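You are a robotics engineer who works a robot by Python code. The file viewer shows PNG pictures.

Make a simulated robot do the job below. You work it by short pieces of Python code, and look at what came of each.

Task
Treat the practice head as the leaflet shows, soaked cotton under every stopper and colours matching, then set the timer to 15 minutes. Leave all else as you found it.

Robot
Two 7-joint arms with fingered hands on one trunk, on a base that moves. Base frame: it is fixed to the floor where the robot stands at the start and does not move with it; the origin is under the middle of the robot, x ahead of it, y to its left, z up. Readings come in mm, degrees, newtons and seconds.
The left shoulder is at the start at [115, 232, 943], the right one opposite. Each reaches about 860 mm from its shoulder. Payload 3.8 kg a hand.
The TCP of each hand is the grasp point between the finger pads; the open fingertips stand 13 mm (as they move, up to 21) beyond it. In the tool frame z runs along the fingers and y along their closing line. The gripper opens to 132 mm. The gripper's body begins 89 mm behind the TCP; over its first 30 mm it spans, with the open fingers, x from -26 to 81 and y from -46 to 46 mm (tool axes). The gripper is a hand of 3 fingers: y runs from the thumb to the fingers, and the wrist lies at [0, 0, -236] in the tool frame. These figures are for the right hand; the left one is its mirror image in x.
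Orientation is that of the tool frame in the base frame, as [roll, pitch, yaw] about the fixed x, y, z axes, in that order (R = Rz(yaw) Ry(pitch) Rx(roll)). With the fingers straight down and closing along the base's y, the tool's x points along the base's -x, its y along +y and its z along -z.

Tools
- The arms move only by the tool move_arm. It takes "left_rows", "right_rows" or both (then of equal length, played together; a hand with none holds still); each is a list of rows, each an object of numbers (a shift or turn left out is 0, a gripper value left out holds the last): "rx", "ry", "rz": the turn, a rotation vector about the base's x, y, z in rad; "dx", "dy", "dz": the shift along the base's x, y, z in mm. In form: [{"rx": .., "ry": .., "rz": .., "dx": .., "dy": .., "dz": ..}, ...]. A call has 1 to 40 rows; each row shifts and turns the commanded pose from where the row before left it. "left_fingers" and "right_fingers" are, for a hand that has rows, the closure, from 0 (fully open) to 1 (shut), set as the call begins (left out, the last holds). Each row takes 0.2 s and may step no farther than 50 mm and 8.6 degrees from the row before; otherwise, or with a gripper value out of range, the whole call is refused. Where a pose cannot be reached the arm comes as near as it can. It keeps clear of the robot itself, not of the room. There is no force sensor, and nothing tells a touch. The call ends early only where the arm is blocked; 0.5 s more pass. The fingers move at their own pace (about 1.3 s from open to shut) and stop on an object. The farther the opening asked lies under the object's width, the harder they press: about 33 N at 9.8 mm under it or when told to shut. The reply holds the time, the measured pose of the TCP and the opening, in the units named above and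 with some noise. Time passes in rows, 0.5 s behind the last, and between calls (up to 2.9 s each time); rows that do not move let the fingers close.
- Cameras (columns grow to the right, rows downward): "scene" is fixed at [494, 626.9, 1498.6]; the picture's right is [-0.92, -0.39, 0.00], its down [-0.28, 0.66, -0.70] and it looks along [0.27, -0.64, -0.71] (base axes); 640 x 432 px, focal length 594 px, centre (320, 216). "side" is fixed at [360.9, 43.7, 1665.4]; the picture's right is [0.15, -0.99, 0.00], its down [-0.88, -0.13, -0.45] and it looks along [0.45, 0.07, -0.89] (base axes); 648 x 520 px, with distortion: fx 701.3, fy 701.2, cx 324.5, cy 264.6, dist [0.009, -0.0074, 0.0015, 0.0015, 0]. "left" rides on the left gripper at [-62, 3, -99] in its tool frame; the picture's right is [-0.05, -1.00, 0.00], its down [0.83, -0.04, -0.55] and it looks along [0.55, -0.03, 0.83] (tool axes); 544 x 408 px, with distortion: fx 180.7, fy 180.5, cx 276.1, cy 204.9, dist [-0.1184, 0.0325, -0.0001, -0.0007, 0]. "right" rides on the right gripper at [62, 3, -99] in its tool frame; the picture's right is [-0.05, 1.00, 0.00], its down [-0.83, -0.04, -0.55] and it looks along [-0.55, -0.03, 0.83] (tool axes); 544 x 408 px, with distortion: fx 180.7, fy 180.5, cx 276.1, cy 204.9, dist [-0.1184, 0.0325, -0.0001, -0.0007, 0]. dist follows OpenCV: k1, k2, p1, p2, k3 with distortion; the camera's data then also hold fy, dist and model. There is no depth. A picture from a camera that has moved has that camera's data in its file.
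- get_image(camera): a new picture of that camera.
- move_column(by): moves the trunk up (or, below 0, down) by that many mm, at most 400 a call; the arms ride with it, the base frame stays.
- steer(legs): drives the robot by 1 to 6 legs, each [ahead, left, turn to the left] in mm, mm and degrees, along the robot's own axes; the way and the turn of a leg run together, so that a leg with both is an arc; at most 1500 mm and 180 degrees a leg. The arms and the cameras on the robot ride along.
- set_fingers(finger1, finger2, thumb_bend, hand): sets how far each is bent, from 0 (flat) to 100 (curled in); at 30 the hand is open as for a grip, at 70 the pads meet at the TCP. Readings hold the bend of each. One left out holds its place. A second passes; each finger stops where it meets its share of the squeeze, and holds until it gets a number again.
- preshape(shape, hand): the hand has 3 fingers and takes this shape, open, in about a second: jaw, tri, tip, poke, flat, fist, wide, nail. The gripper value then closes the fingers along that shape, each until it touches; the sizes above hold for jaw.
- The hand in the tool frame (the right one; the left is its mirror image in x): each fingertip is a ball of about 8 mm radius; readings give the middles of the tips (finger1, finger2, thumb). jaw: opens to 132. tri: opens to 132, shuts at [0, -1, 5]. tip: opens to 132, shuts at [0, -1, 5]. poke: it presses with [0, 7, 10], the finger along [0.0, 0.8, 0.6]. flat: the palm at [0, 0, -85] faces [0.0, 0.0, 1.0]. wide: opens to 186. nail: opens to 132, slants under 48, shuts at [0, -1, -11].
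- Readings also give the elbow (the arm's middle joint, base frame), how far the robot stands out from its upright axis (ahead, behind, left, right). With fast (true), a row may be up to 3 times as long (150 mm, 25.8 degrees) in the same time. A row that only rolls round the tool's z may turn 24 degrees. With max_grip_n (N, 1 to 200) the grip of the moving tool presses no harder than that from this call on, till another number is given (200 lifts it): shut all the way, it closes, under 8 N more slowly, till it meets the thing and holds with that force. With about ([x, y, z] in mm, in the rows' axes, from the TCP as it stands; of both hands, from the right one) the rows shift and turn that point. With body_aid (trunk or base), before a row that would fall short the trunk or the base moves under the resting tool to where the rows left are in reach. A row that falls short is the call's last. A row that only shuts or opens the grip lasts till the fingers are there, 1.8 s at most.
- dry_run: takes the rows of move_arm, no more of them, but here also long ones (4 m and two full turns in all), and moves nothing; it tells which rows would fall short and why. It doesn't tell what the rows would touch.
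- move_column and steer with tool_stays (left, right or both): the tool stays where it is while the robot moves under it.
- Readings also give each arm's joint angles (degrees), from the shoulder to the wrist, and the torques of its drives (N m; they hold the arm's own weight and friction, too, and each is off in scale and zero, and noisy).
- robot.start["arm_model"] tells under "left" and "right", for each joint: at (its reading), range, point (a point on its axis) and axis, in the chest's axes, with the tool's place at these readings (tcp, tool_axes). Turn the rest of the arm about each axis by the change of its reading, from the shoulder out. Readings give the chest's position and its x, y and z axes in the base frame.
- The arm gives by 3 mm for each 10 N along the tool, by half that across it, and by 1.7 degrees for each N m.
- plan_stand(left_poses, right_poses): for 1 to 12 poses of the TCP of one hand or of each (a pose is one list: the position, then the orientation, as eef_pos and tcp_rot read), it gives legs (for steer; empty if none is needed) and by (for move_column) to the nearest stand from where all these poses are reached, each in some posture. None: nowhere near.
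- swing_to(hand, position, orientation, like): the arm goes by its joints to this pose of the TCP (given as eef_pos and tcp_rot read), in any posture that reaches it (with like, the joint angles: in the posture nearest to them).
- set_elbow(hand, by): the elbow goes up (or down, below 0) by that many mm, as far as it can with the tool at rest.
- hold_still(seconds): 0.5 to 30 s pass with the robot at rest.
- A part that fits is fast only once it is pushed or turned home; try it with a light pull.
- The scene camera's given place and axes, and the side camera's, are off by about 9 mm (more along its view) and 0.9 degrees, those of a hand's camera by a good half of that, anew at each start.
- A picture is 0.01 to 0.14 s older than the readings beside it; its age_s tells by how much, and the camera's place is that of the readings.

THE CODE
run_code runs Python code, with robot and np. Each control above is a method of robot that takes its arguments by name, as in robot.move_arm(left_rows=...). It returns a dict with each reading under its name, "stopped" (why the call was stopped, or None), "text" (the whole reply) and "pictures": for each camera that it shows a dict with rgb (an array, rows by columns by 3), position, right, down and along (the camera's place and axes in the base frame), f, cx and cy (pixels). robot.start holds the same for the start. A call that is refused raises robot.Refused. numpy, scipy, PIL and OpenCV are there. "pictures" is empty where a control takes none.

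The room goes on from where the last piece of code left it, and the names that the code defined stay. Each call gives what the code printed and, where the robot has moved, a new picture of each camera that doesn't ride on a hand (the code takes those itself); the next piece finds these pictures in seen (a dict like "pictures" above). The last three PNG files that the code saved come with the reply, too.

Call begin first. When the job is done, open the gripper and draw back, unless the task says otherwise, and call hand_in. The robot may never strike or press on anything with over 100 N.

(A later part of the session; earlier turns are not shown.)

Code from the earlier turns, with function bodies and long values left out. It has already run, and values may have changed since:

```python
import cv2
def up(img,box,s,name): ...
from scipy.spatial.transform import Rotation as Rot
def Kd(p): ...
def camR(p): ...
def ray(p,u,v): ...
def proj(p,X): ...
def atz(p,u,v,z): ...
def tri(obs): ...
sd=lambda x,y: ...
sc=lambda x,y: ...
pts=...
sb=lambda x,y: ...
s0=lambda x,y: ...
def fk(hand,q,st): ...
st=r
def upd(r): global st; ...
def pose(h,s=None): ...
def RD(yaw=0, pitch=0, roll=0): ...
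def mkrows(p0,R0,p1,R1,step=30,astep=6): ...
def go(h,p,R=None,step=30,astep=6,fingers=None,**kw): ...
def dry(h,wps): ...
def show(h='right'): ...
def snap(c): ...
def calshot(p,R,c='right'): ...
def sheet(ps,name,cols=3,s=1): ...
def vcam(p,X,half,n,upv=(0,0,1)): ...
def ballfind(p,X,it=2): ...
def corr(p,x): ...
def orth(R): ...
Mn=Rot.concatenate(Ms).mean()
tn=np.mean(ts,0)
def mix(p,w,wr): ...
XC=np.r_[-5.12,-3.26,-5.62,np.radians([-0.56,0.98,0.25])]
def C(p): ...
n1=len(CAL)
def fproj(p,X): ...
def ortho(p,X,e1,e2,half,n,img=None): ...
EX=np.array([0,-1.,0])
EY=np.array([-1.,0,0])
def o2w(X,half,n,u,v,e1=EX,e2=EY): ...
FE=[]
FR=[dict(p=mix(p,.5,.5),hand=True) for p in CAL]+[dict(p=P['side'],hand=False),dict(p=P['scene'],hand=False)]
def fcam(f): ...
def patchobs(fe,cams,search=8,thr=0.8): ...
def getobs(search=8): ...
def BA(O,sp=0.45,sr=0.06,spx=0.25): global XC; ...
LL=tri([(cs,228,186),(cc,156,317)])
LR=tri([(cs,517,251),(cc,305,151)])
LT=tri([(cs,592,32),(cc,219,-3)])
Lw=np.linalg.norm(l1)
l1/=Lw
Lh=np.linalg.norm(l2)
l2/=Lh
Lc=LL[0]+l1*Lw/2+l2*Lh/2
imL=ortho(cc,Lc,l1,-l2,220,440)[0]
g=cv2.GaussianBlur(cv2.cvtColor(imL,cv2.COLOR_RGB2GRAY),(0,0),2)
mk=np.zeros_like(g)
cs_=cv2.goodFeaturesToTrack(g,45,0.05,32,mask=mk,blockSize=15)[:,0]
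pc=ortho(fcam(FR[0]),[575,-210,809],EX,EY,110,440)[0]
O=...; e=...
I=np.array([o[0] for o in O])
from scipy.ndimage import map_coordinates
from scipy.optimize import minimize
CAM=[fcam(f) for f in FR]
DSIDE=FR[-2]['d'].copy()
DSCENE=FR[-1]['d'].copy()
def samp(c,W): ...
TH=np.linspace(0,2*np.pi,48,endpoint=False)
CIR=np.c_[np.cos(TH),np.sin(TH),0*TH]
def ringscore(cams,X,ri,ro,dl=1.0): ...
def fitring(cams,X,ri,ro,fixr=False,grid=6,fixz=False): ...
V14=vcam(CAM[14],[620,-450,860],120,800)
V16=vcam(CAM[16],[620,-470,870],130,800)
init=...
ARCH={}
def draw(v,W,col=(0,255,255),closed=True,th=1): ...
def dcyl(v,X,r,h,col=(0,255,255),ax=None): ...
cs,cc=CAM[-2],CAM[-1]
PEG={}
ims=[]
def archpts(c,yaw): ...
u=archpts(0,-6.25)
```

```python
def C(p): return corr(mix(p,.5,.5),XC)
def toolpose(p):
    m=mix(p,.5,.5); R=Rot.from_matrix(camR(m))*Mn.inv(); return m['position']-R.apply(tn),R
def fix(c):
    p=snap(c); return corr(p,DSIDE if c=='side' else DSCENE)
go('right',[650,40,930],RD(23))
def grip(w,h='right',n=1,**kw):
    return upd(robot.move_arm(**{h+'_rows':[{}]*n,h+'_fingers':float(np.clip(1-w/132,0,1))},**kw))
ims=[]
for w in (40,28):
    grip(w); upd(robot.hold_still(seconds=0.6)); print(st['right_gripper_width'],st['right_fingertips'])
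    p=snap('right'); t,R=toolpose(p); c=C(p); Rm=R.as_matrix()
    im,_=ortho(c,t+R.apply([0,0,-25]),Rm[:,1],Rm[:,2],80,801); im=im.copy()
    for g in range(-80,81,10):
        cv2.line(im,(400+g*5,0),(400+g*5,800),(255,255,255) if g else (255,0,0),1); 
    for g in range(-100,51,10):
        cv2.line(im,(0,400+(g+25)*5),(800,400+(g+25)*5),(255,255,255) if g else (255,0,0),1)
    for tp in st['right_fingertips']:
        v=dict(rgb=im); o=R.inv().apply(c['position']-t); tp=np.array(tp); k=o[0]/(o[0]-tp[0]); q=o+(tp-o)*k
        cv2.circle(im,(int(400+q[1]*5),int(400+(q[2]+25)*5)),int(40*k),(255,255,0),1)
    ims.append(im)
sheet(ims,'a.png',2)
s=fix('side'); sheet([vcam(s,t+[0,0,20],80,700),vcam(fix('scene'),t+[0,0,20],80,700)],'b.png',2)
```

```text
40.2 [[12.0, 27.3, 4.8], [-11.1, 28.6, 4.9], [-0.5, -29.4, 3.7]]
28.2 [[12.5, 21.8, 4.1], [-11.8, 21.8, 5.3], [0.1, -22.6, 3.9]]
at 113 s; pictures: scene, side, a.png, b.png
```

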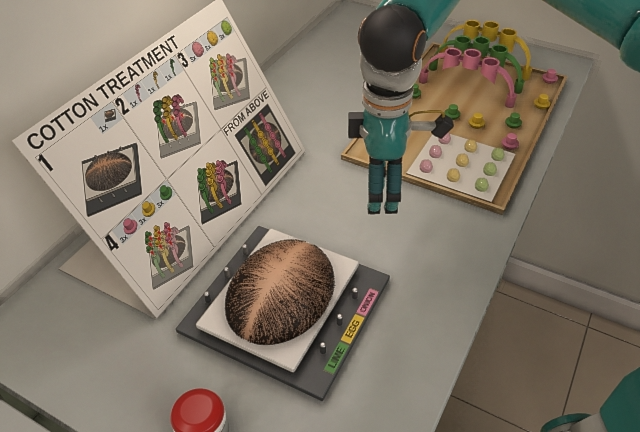

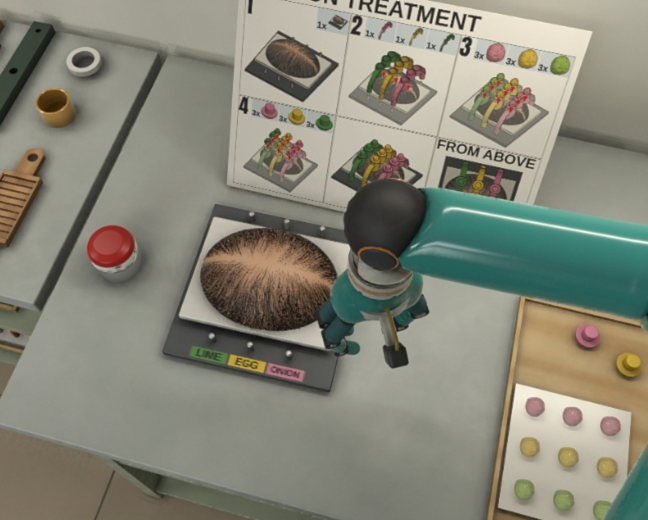

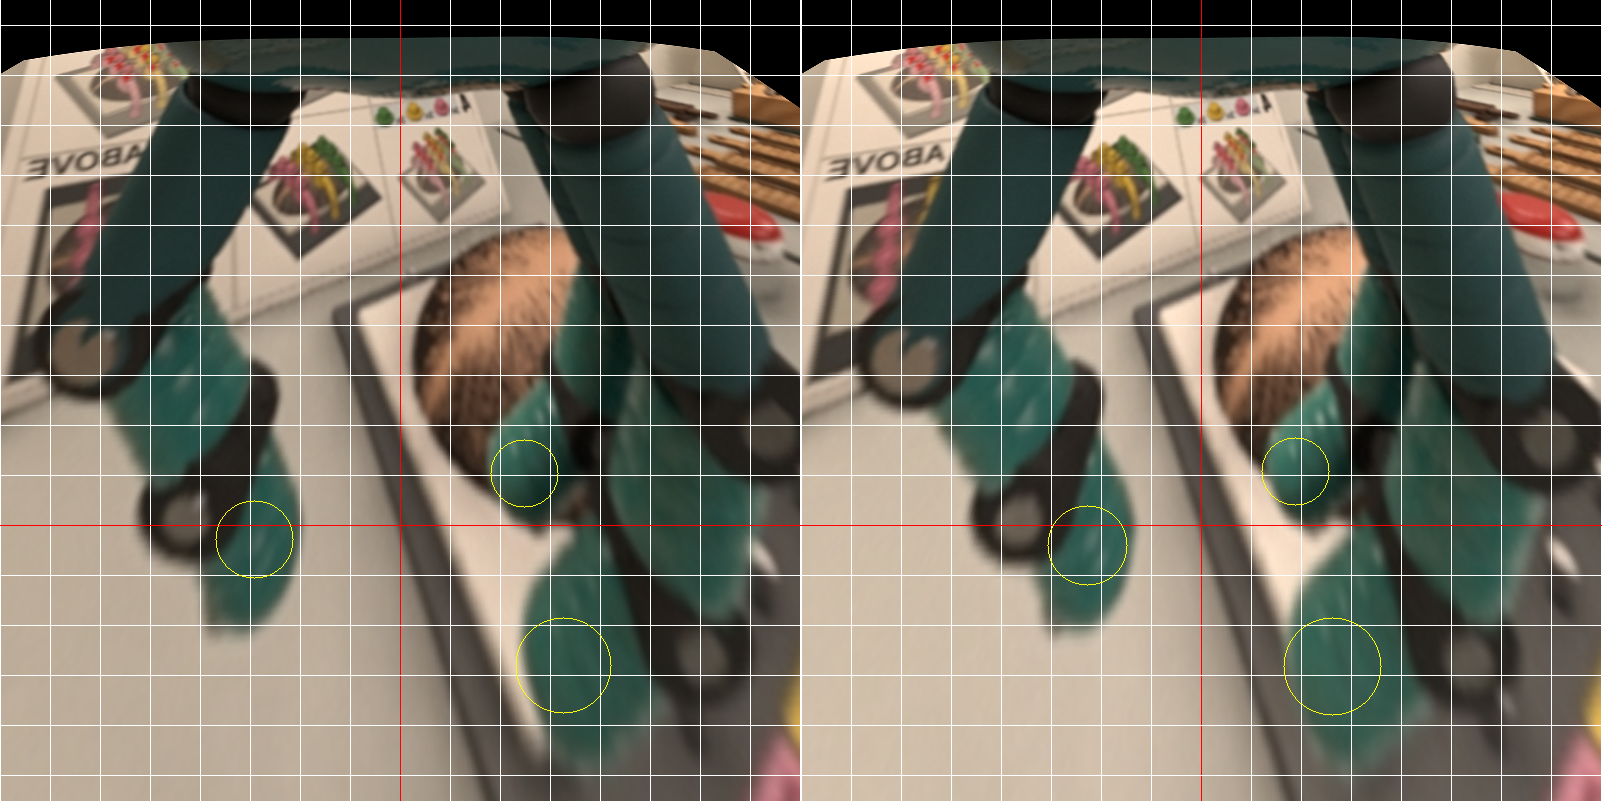

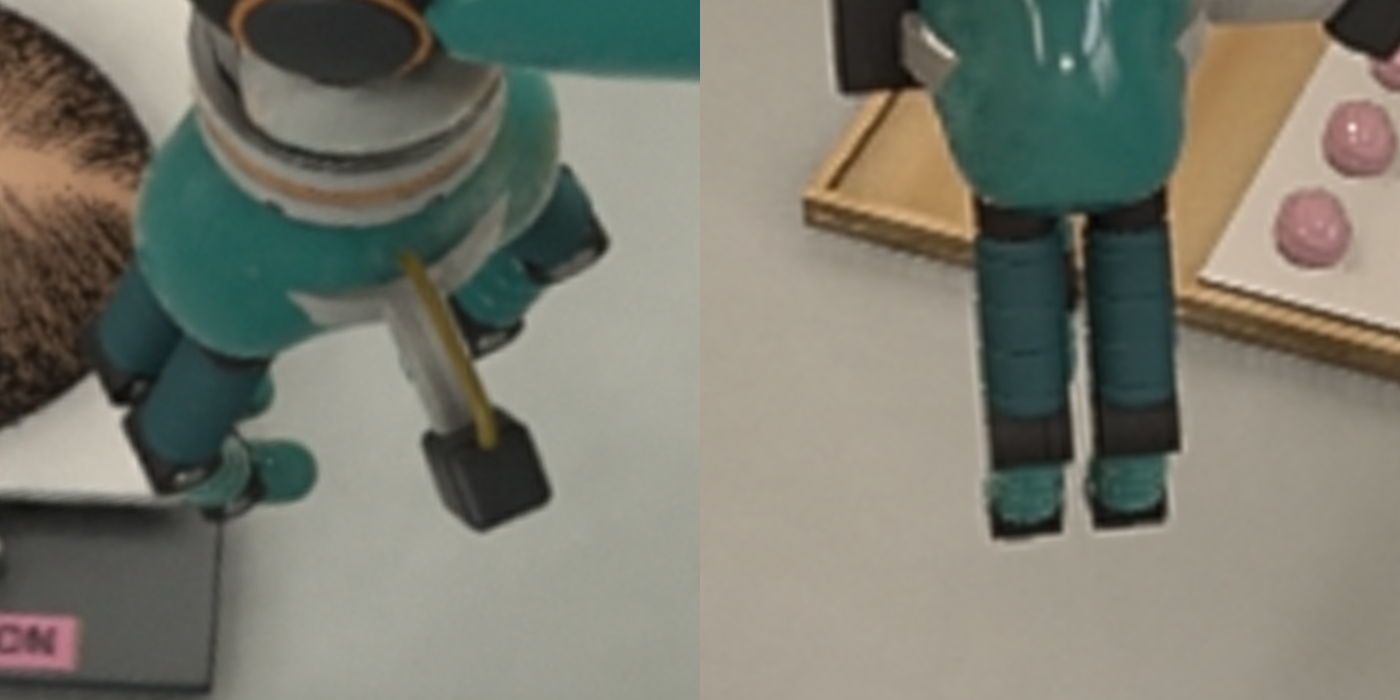

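```python
ims=[]
for k in 'pgy':
    for i in (12,14,16,0):
        X=ARCH[k][1]; v=vcam(CAM[i],X-[0,0,14],35,380); dcyl(v,X,15.5,-26); ims.append(v)
sheet(ims,'a.png',4)
```

```text
at 113 s; pictures: a.png
```

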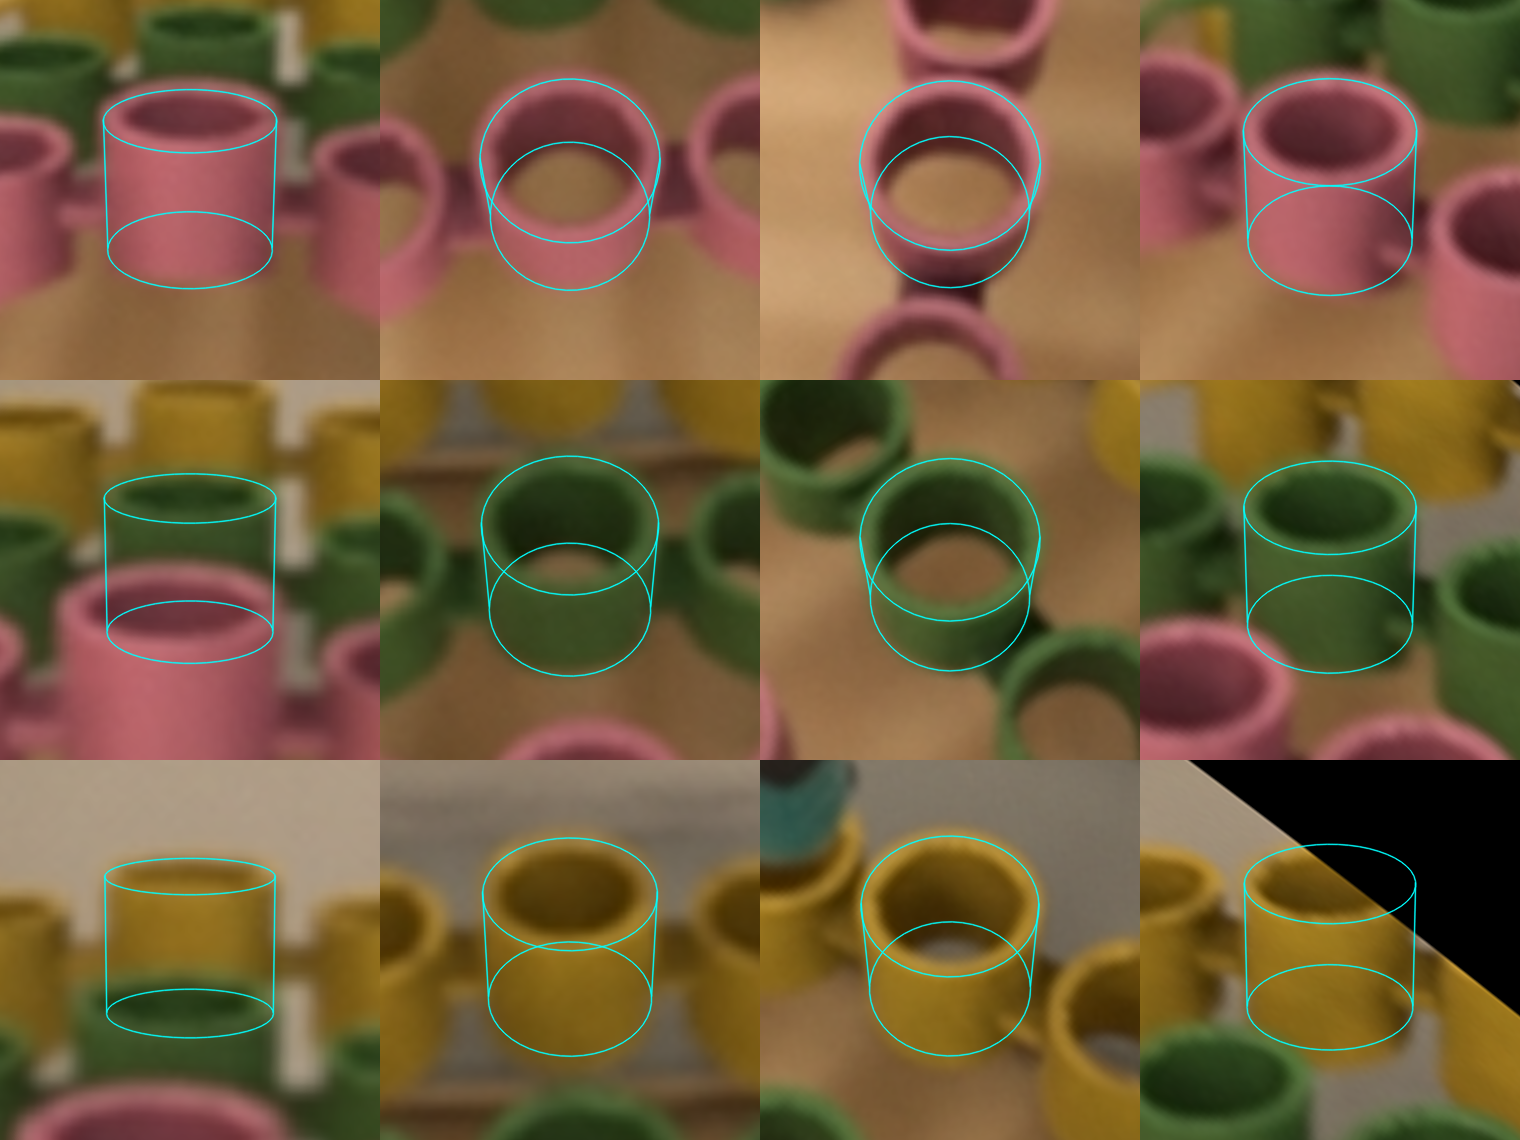

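```python
def est(h='right'):
    p=snap(h); t,R=toolpose(p); return t,R,C(p)
def rel(d=(0,0,0),rv=(0,0,0),h='right',step=10,astep=3,settle=0,**kw):
    rows=mkrows(np.zeros(3),Rot.identity(),d,Rot.from_rotvec(np.radians(rv)),step,astep)+[{}]*settle
    return upd(robot.move_arm(**{h+'_rows':rows},**kw))
def fine(p,R,step=10,**kw):
    t,R0,c=est(); rel(np.array(p)-t,np.degrees((R*R0.inv()).as_rotvec()),step=step,settle=1,**kw)
    t,R0,c=est(); print('fine err',t-p,np.degrees((R0*R.inv()).as_rotvec())); return t,R0,c
def path(wps,h='right',step=35,astep=6,check=True,**kw):
    p0,R0=pose(h); rows=[]
    for p,R in wps: rows+=mkrows(p0,R0,p,R,step,astep); p0,R0=np.array(p,float),R
    if check:
        t=dry(h,wps)
        if 'every row is in reach' not in t: raise Exception(t)
    for i in range(0,len(rows),40):
        r=upd(robot.move_arm(**{h+'_rows':rows[i:i+40]},**kw))
        if r.get('stopped'): raise Exception(r['stopped'])
YT=-6.25; YH=-4.47
def uv_(yaw): a=np.radians(yaw); return np.array([np.cos(a),np.sin(a),0]),np.array([-np.sin(a),np.cos(a),0])
uT,vT=uv_(YT); uH,vH=uv_(YH)
AC={k:np.r_[ARCH[k].mean(0)[:2],ARCH[k][1][2]] for k in ARCH}; print(AC)
G=AC['p']-1.3*vT+[0,0,-6+4.5]
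grip(34.5)
path([([660,-100,990],RD(YT)),(G+[0,0,80],RD(YT))]); show()
t,R,c=fine(G+[0,0,24],RD(YT)); show()
def overlay_cups(c,X,yaw,dz=8,name='a.png',half=75,extra=None):
    u,_=uv_(yaw); v=vcam(c,X,half,800)
    for k in(-1,0,1):
        Y=X+k*38*u-[0,0,dz*abs(k)]; dcyl(v,Y,12.5,0); dcyl(v,Y,16.3,0)
    return v
for k in (-1,0,1): print(fitring([c],AC['p']+k*38*uT-[0,0,8*abs(k)],12.6,None,fixr=True,grid=2,fixz=True)[0]-(AC['p']+k*38*uT-[0,0,8*abs(k)]))
sheet([overlay_cups(c,AC['p'],YT),vcam(fix('scene'),AC['p'],75,800)],'a.png',2)
print(st['right_fingertips'])
```

```text
{'p': array([ 621.23, -437.85,  896.71]), 'g': array([ 614.93, -493.59,  897.19]), 'y': array([ 608.91, -549.31,  904.84])}
right [619.2, -439.0, 975.4] [179.4, 0.0, 173.9] w 34.5 q [92.2, 144.1, -96.6, 92.5, 114.4, -78.3, -88.9] elb [328.8, -388.5, 1258.6] base [132.7, 81.7, 30.2] t 117.1
fine err [ 0.59 -1.56 -0.84] [-0.28  0.24  0.16]
right [622.4, -440.5, 917.9] [-179.7, -0.2, 174.0] w 34.5 q [92.9, 140.9, -105.9, 93.9, 113.0, -68.8, -87.9] elb [345.8, -389.6, 1249.9] base [132.8, 81.7, 30.2] t 118.6
[-0.57 -0.03  0.  ]
[-0.37 -0.37  0.  ]
[-0.24 -0.37  0.  ]
[[12.5, 24.5, 5.7], [-11.5, 24.9, 4.8], [-0.9, -26.9, 3.6]]
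at 119 s; pictures: scene, side, a.png
```

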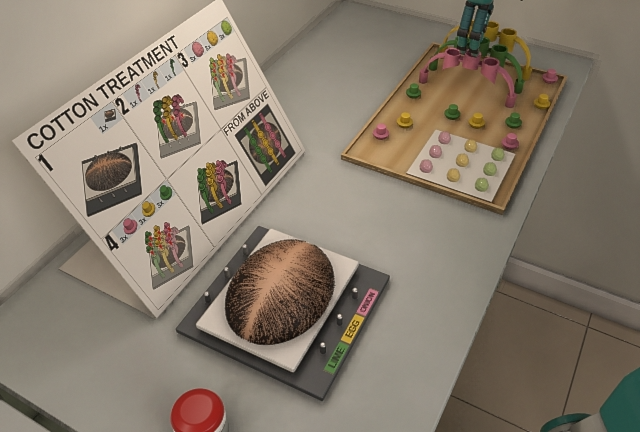

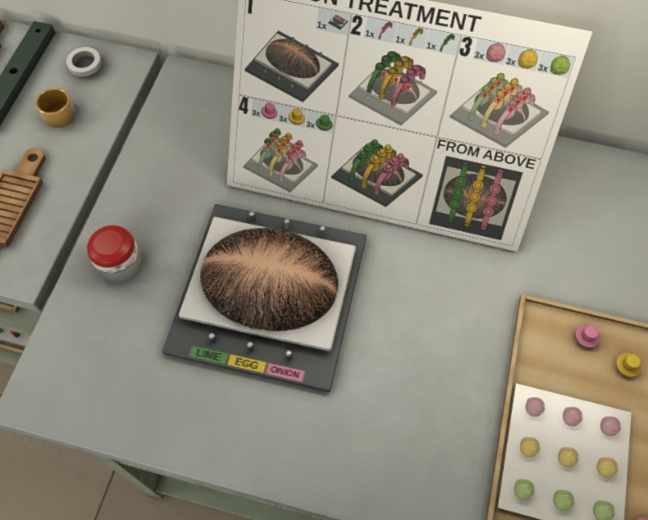

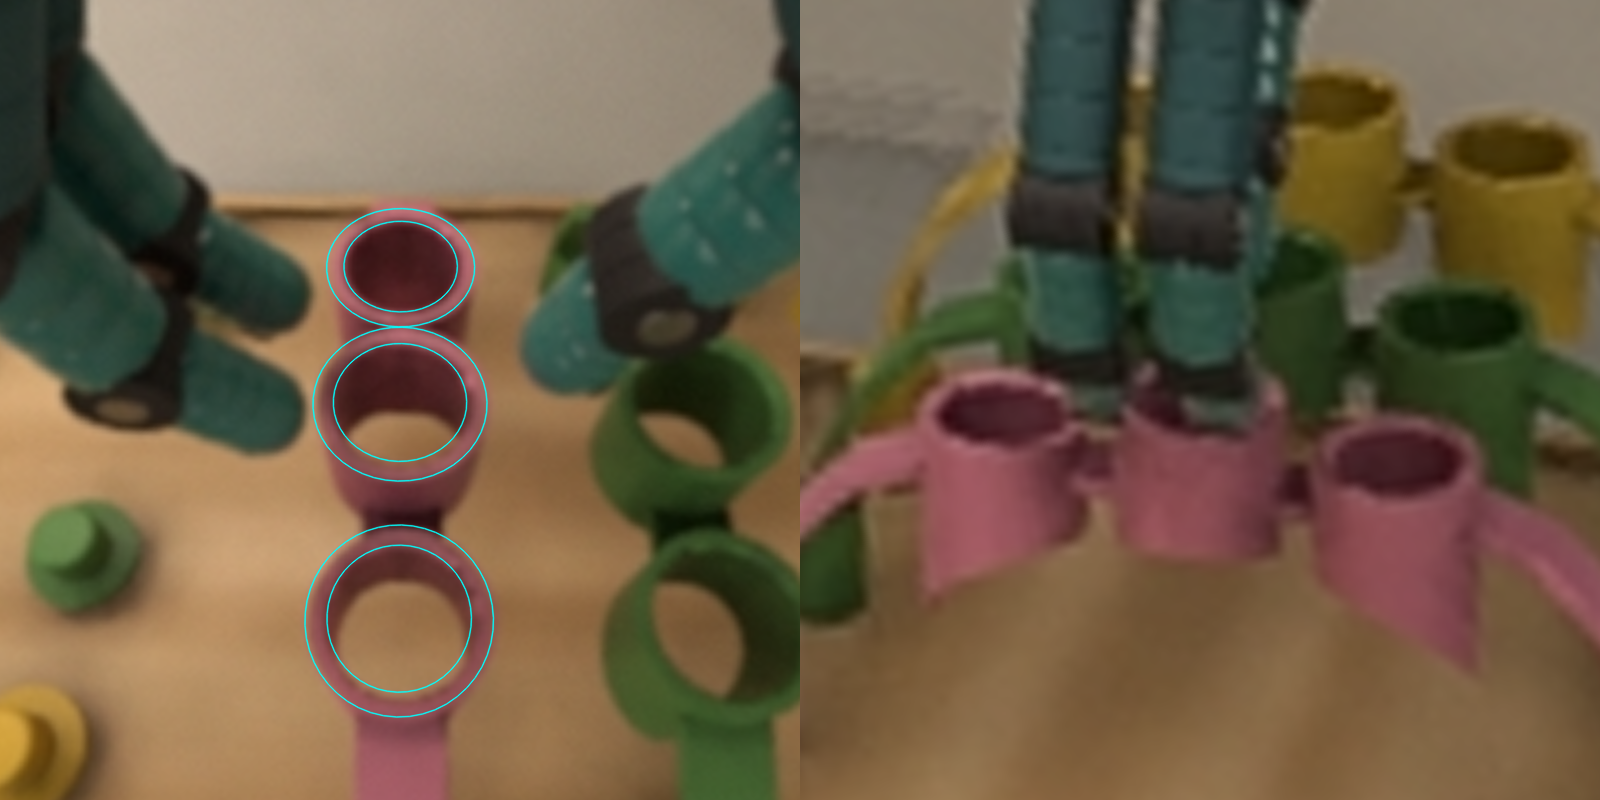

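```python
rel([-0.9,2.0,-6],[0.25,-0.2,-0.15],step=6)
rel([0,0,-17.5],step=6,settle=1)
t,R,c=est(); print(t-AC['p'],np.degrees((R*RD(YT).inv()).as_rotvec()))
for k in (-1,0): print(fitring([c],AC['p']+k*38*uT-[0,0,8*abs(k)],12.6,None,fixr=True,grid=2,fixz=True)[0]-(AC['p']+k*38*uT-[0,0,8*abs(k)]))
sheet([overlay_cups(c,AC['p'],YT),vcam(fix('scene'),AC['p'],75,800)],'a.png',2)
```

```text
[ 1.93  0.17 -0.99] [-0.3  -0.19 -0.07]
[0.25 0.48 0.  ]
[0.73 0.52 0.  ]
at 120 s; pictures: scene, side, a.png
```

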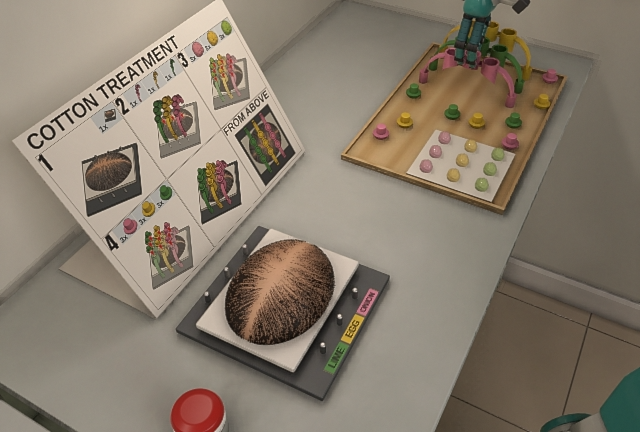

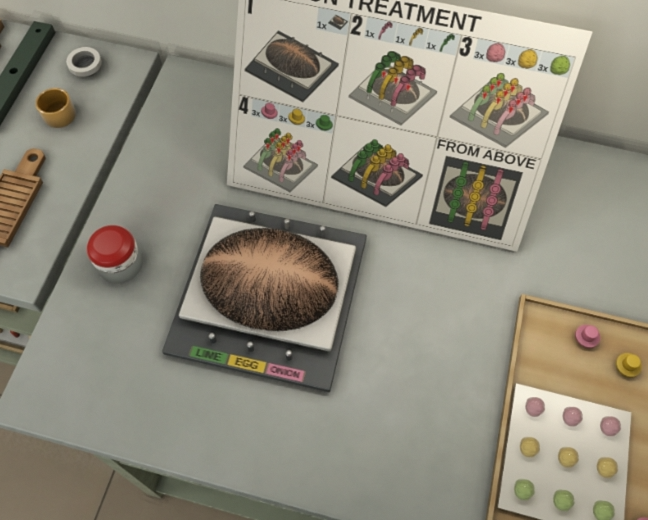

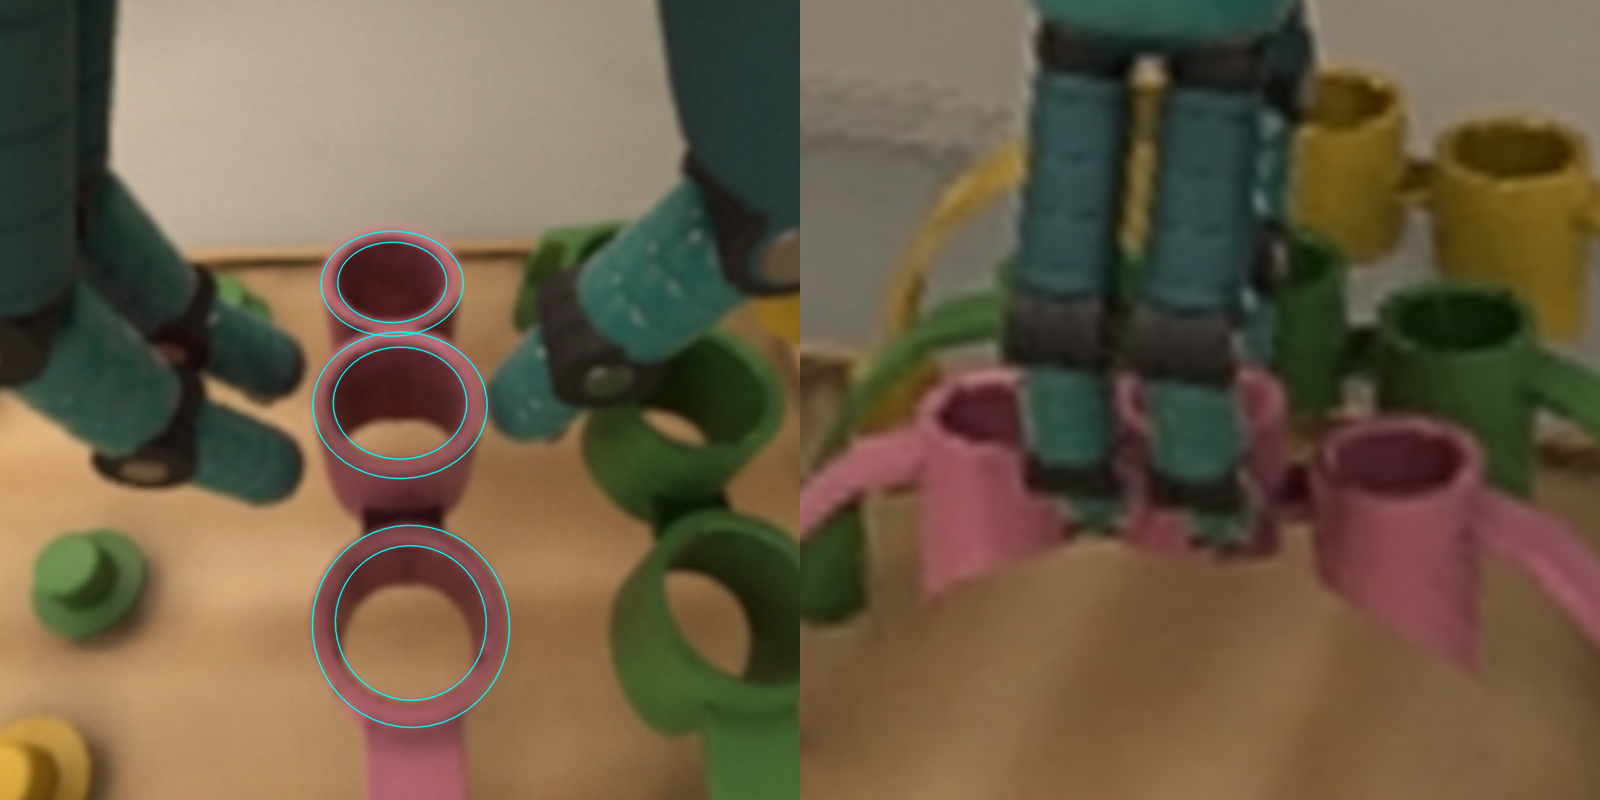

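```python
rel([-1.2,-0.6,-1.5],settle=1)
t,R,c=est(); print(t-AC['p'],np.degrees((R*RD(YT).inv()).as_rotvec()))
grip(0,n=1,max_grip_n=14); upd(robot.hold_still(seconds=0.6)); print(st['right_gripper_width'],st['right_fingertips'])
t,R,c=est(); print(t-AC['p'],np.degrees((R*RD(YT).inv()).as_rotvec()))
for k in (-1,0): print(fitring([c],AC['p']+k*38*uT-[0,0,8*abs(k)],12.6,None,fixr=True,grid=2,fixz=True)[0]-(AC['p']+k*38*uT-[0,0,8*abs(k)]))
v1=overlay_cups(c,AC['p'],YT); t0,R0=t,R
rel([0,0,20],step=5,settle=1)
t,R,c=est(); print(t-t0,st['right_gripper_width'])
sheet([v1,overlay_cups(c,AC['p']+t-t0,YT),vcam(fix('scene'),AC['p']-[0,0,20],130,800)],'a.png',3,0.7)
```

```text
[ 1.15 -0.32 -3.44] [-0.29 -0.14 -0.07]
23.3 [[12.0, 19.8, 5.4], [-12.0, 18.3, 5.2], [0.0, -19.9, 4.2]]
[ 1.13 -0.32 -3.6 ] [-0.29 -0.13 -0.07]
[-2.29 -0.06  0.  ]
[1.23 2.87 0.  ]
[-1.61  1.14 21.09] 23.2
at 124 s; pictures: scene, side, a.png
```

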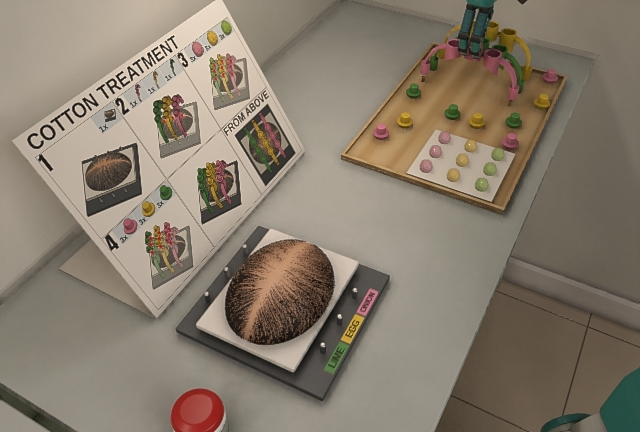

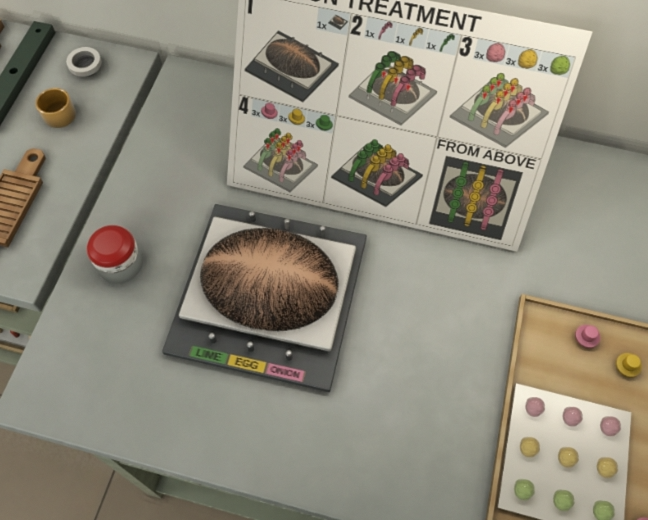

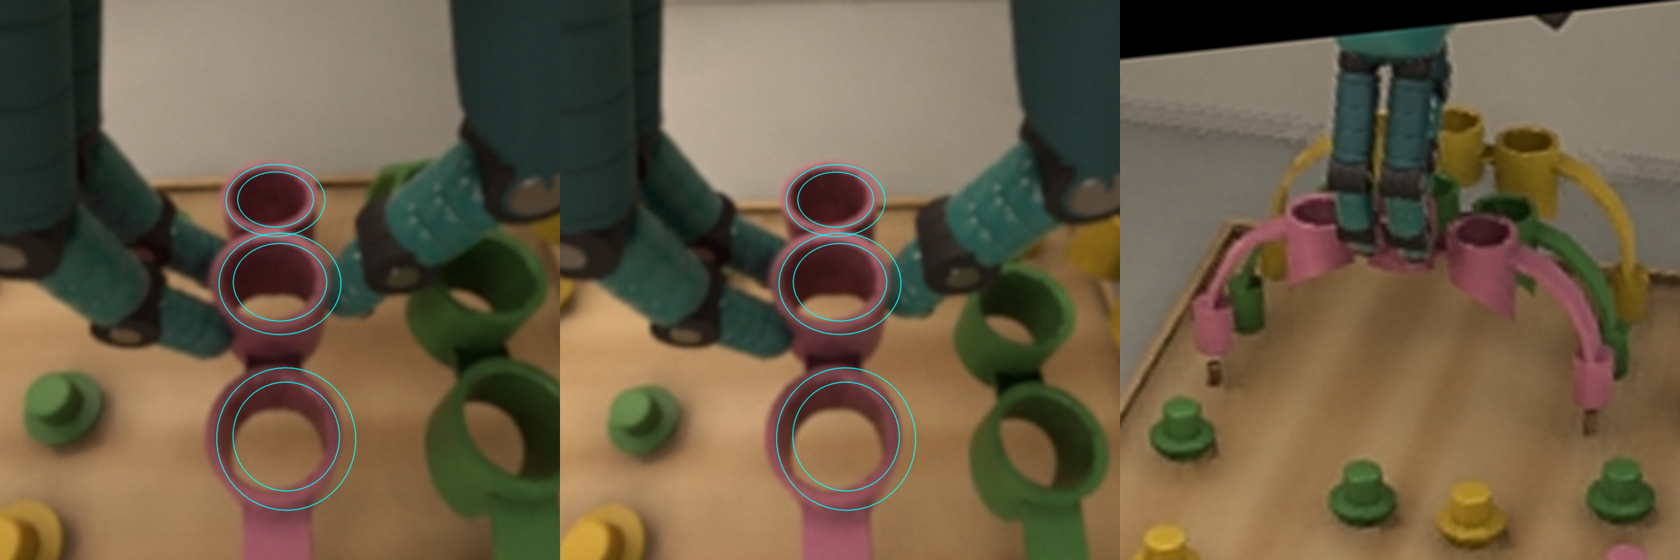

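```python
HC=np.array([744.15,176.95,0]); PC={'g':HC+50*vH,'y':HC.copy(),'p':HC-50*vH}
rel([0,0,90],step=20)
path([([660,-120,1005],RD(YT)),(PC['p']+[0,0,1000],RD(YH)),(PC['p']+[0,0,940],RD(YH))],step=30); show()
upd(robot.hold_still(seconds=0.5))
t,R,c=est(); s1=fix('scene'); s2=fix('side'); print(t,np.degrees((R*RD(YH).inv()).as_rotvec()))
def archdraw(v,X,Rm,k='p'):
    dz=7 if k=='y' else 8; H=98.5 if k=='y' else 90.3
    for j in(-1,0,1): dcyl(v,X+Rm@[38*j,0,-dz*abs(j)],12.6,0,ax=Rm)
    for j in(-1,1): dcyl(v,X+Rm@[92*j,0,-H],8.3,23,ax=Rm)
X=t+[-0.5,3,3.6]; Rm=Rot.from_euler('z',YH,degrees=True).as_matrix()
vs=[vcam(q,X-[15,0,45],125,800) for q in (c,s1,s2)]
for v in vs: archdraw(v,X,Rm)
sheet(vs[:2],'a.png',2); sheet(vs[2:],'b.png',1)
```

```text
right [738.7, 130.1, 940.5] [179.8, 0.2, 175.5] w 23.3 q [96.4, 67.7, -65.9, 89.9, 93.5, -92.8, -11.2] elb [627.6, -151.1, 1160.6] base [132.8, 81.7, 30.2] t 130.3
[739.01 129.79 940.73] [ 0.19 -0.21 -0.02]
at 131 s; pictures: scene, side, a.png, b.png
```

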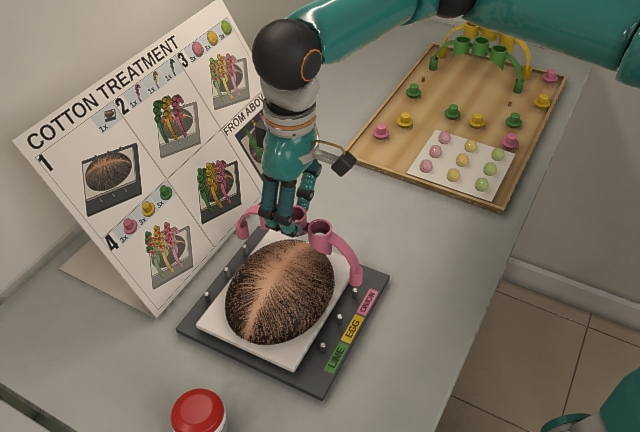

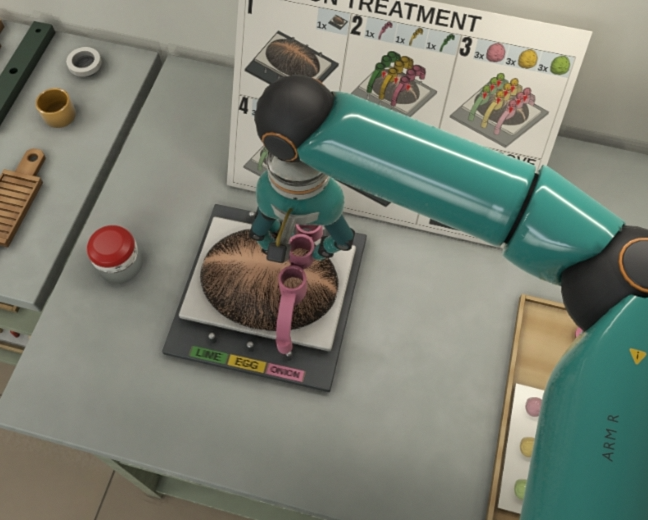

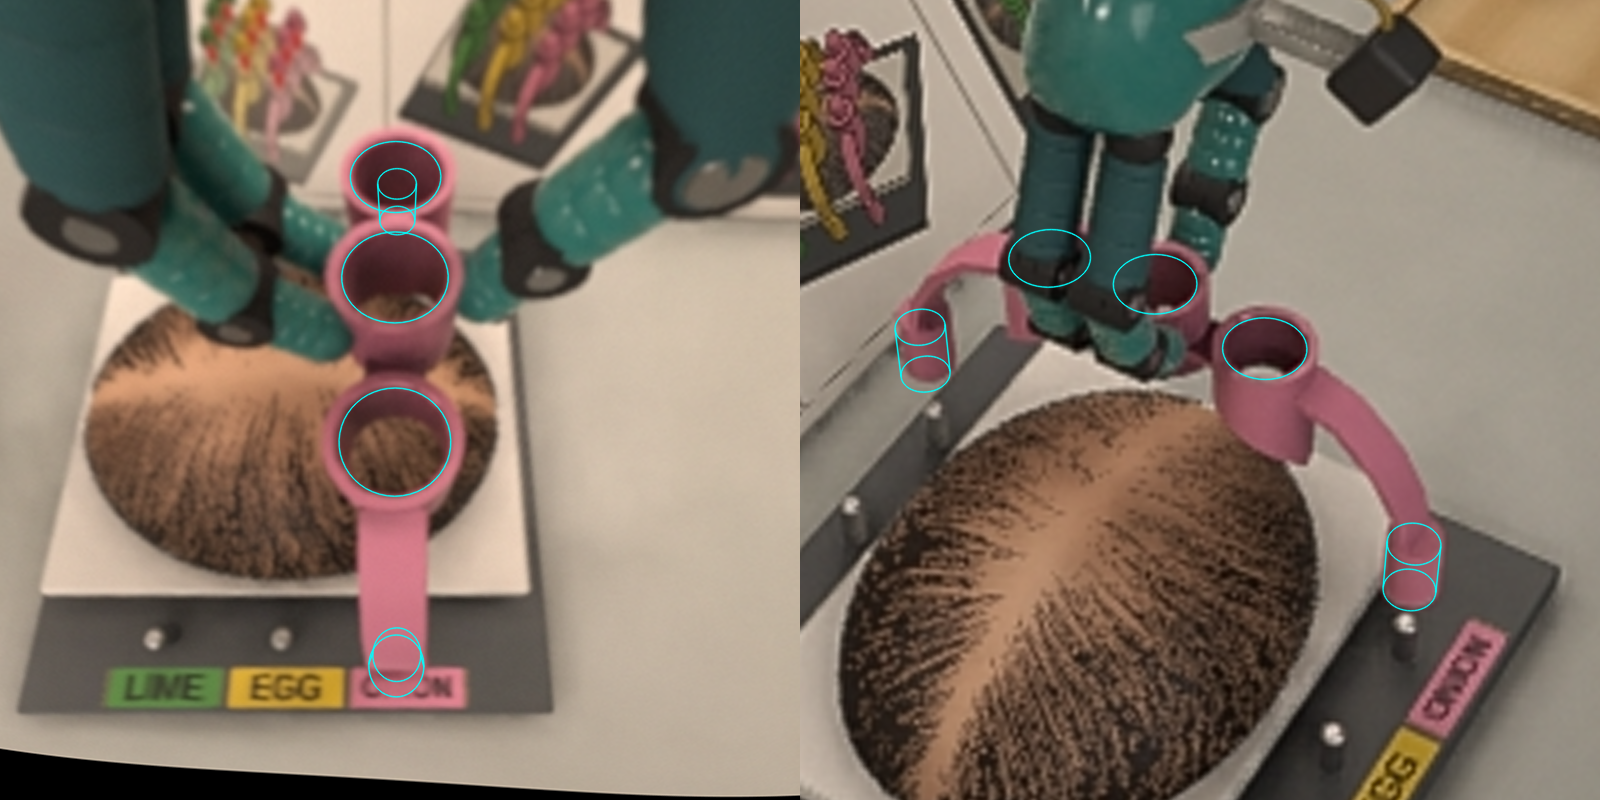

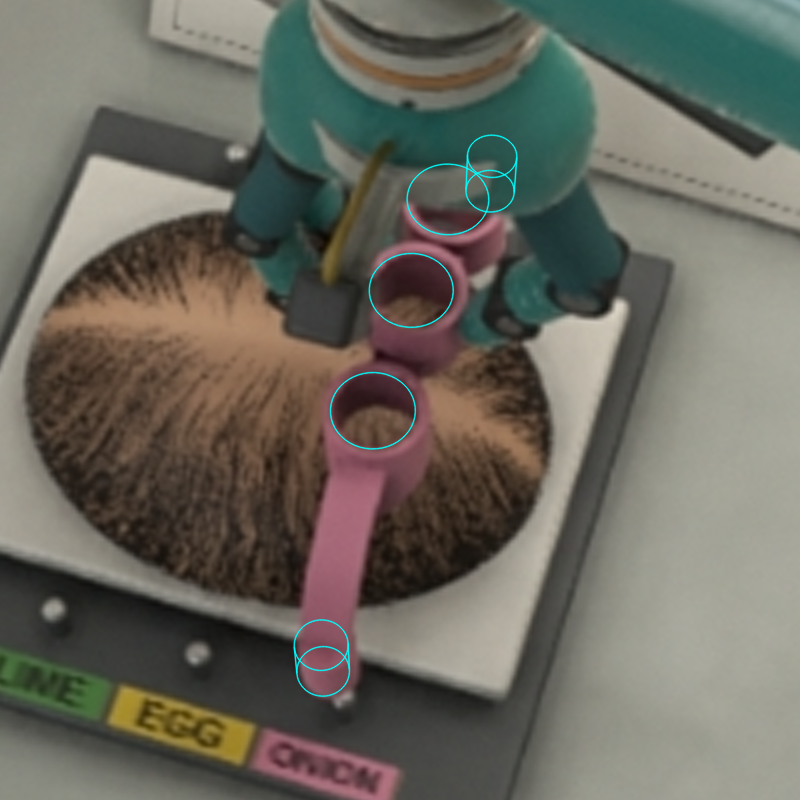

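```python
def sleeve_sil(c,B,Rm,r=8.3,h=22):
    z=Rm[:,2]; w=np.asarray(c['position'])-B; s=np.cross(w,z); s/=np.linalg.norm(s); f=np.cross(z,s); f*=np.sign(f@w)
    Pn=[];Nn=[]
    for k in(-1,1):
        for hh in np.linspace(1,h-3,7): Pn.append(B+k*r*s+hh*z); Nn.append(k*s)
    wv=w/np.linalg.norm(w); dnv=np.cross(s,wv); dnv*=-np.sign(dnv@z)
    for a in np.radians(np.linspace(-70,70,11)):
        Pn.append(B+r*(np.sin(a)*s+np.cos(a)*f)); n=np.sin(a)*s*abs(wv@z)+np.cos(a)*dnv; Nn.append(n/np.linalg.norm(n))
    return np.array(Pn),np.array(Nn)
def edge(c,Pn,Nn,dl=1.0):
    a,_=samp(c,np.r_[Pn-Nn*dl,Pn+Nn*dl]); n=len(Pn)
    return np.sqrt(np.linalg.norm(a[:n]-a[n:],axis=1)+1).mean()
def archfit(c,s1,s2,X,Rm,k):
    dz=7 if k=='y' else 8; H=98.5 if k=='y' else 90.3
    def un(x): return X+x[:3],Rot.from_rotvec(np.radians(x[3:6])).as_matrix()@Rm
    def sc_(x):
        Y,Q=un(x); cr=CIR@Q.T; s=0
        for cam,js,w,off in((c,(-1,0,1),1,x[6:9]),(s2,(-1,0),.7,0),(s1,(-1,),.7,0)):
            for j in js: s+=w*edge(cam,Y+off+Q@[38*j,0,-dz*abs(j)]+12.6*cr,cr)
        for cam,js in((s1,(-1,1)),(s2,(-1,))):
            for j in js: s+=edge(cam,*sleeve_sil(cam,Y+Q@[92*j,0,-H],Q))
        return -s+0.3*np.sum(x[6:9]**2)
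    x=np.zeros(9)
    for sz in(1.2,0.5):
        r=minimize(sc_,x,method='Nelder-Mead',options=dict(initial_simplex=np.r_[[x],x+np.eye(9)*sz],xatol=0.03,fatol=1e-3,maxiter=1500,adaptive=True)); x=r.x
    Y,Q=un(x); F=[Y+Q@[92*j,0,-H] for j in(-1,1)]
    er=[np.array([(f-PC[k]-92*j*uH)@uH,(f-PC[k]-92*j*uH)@vH,f[2]-812.6]) for f,j in zip(F,(-1,1))]
    print('score',round(r.fun,1),'off',x[6:9],'euler',Rot.from_matrix(Q).as_euler('xyz',degrees=True),'near foot',er[0],'far foot',er[1])
    return Y,Q,F
def archshow(c,s1,s2,Y,Q,F,k):
    vs=[vcam(c,Y-[15,0,45],125,500),vcam(s1,F[0],35,500),vcam(s1,F[1],35,500),vcam(s1,Y-[0,0,40],120,500),vcam(s2,F[0],35,500),vcam(s2,Y-[30,0,30],90,500)]
    for v in vs:
        archdraw(v,Y,Q,k)
        for j in(-1,1): dcyl(v,PC[k]+92*j*uH+[0,0,812.6],3.7,16,(255,255,0))
    sheet(vs,'a.png',3)
Y,Q,F=archfit(c,s1,s2,X,Rm,'p'); archshow(c,s1,s2,Y,Q,F,'p'); print(R.inv().apply(Y-t))
```

```text
score -73.6 off [0.13 1.01 0.48] euler [-1.   -0.5  -5.17] near foot [-1.69  4.   41.18] far foot [-1.71  1.75 42.79]
[ 1.01  1.9  -4.13]
at 131 s; pictures: a.png
```

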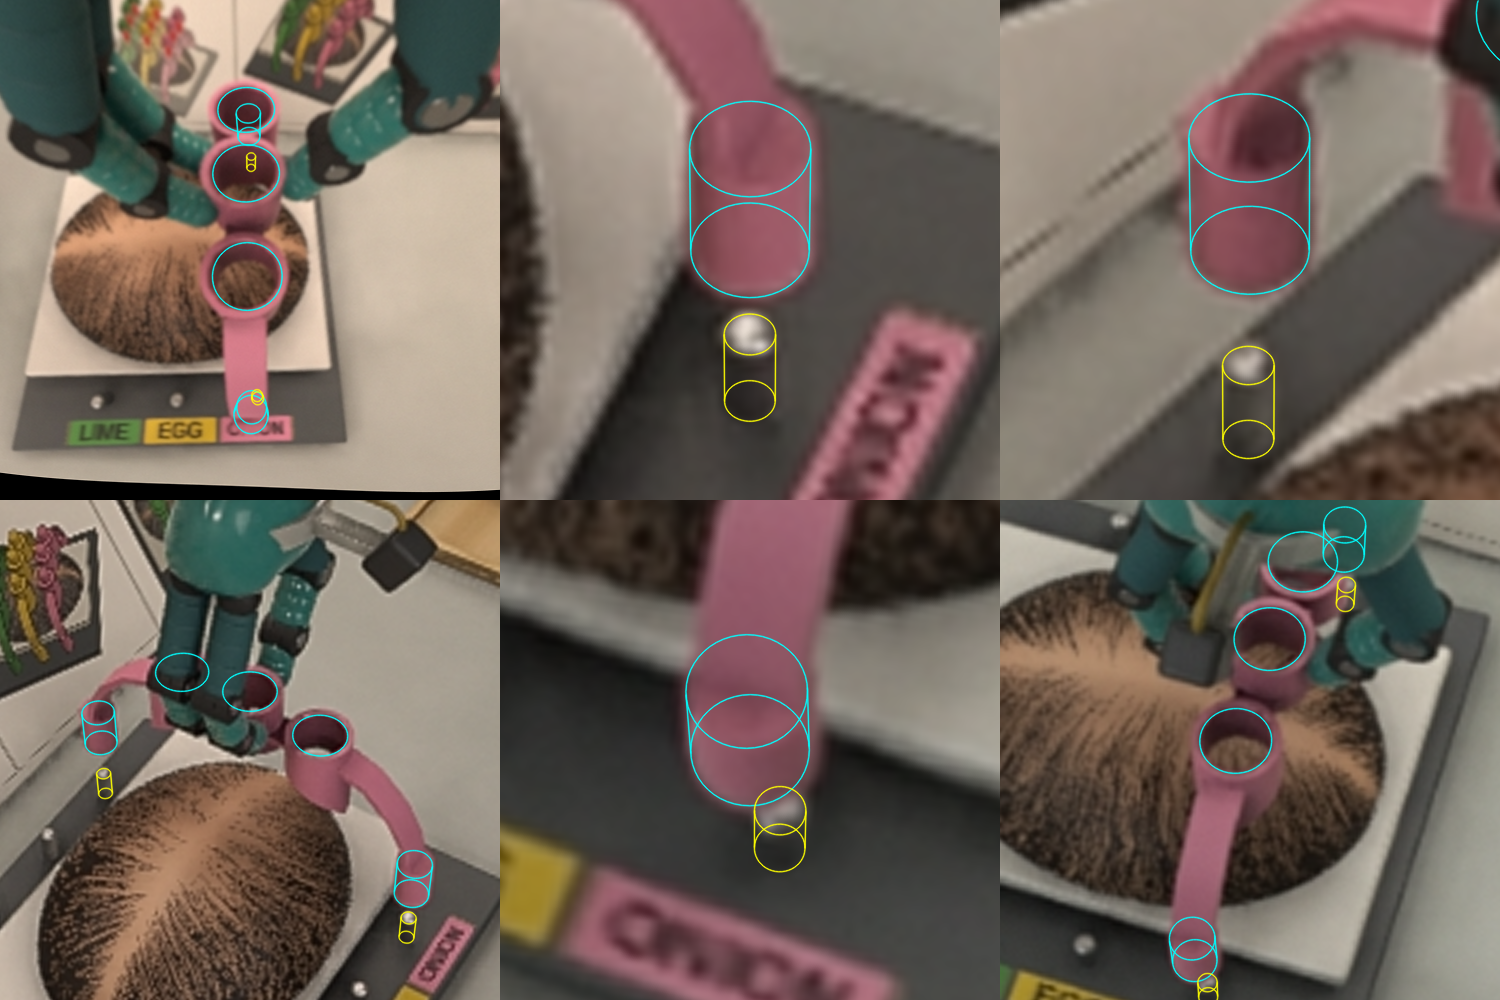

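```python
sleeve_sil.__defaults__=(9.0,22)
def archdraw(v,X,Rm,k='p'):
    dz=7 if k=='y' else 8; H=98.5 if k=='y' else 90.3
    for j in(-1,0,1): dcyl(v,X+Rm@[38*j,0,-dz*abs(j)],12.6,0,ax=Rm)
    for j in(-1,1): dcyl(v,X+Rm@[92*j,0,-H],9,23,ax=Rm)
Y,Q,F=archfit(c,s1,s2,Y,Q,'p')
def archmove(k,zf,rot=True):
    global t,R,c,s1,s2,Y,Q,F
    H=98.5 if k=='y' else 90.3
    Qt=Rot.from_euler('z',YH,degrees=True); dR=Qt*Rot.from_matrix(Q).inv() if rot else Rot.identity()
    Fm=(F[0]+F[1])/2; Ft=PC[k]+[0,0,812.6+zf]
    tt=Ft+dR.apply(t-Fm); loc=R.inv().apply(Y-t); Rl=R.inv()*Rot.from_matrix(Q)
    print('move',tt-t,np.degrees(dR.as_rotvec()))
    rel(tt-t,np.degrees(dR.as_rotvec()),step=6,settle=2)
    t,R,c=est(); s1=fix('scene'); s2=fix('side')
    Y,Q,F=archfit(c,s1,s2,t+R.apply(loc),(R*Rl).as_matrix(),k); archshow(c,s1,s2,Y,Q,F,k)
    print('in hand',R.inv().apply(Y-t),np.degrees((R.inv()*Rot.from_matrix(Q)*Rl.inv()).as_rotvec()),'tcp',t)
archmove('p',23)
```

```text
score -76.0 off [0.07 0.91 0.26] euler [-1.34 -0.71 -5.04] near foot [-1.33  3.41 41.07] far foot [-1.35  1.58 43.35]
move [  2.05  -4.67 -19.24] [1.39 0.6  0.58]
score -73.1 off [0.29 0.7  0.65] euler [ 0.02  0.03 -4.99] near foot [ 1.8  -0.43 22.44] far foot [ 1.79 -2.1  22.33]
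in hand [ 1.02  2.25 -3.65] [0.05 0.03 0.19] tcp [742.82 123.45 921.57]
at 132 s; pictures: scene, side, a.png
```

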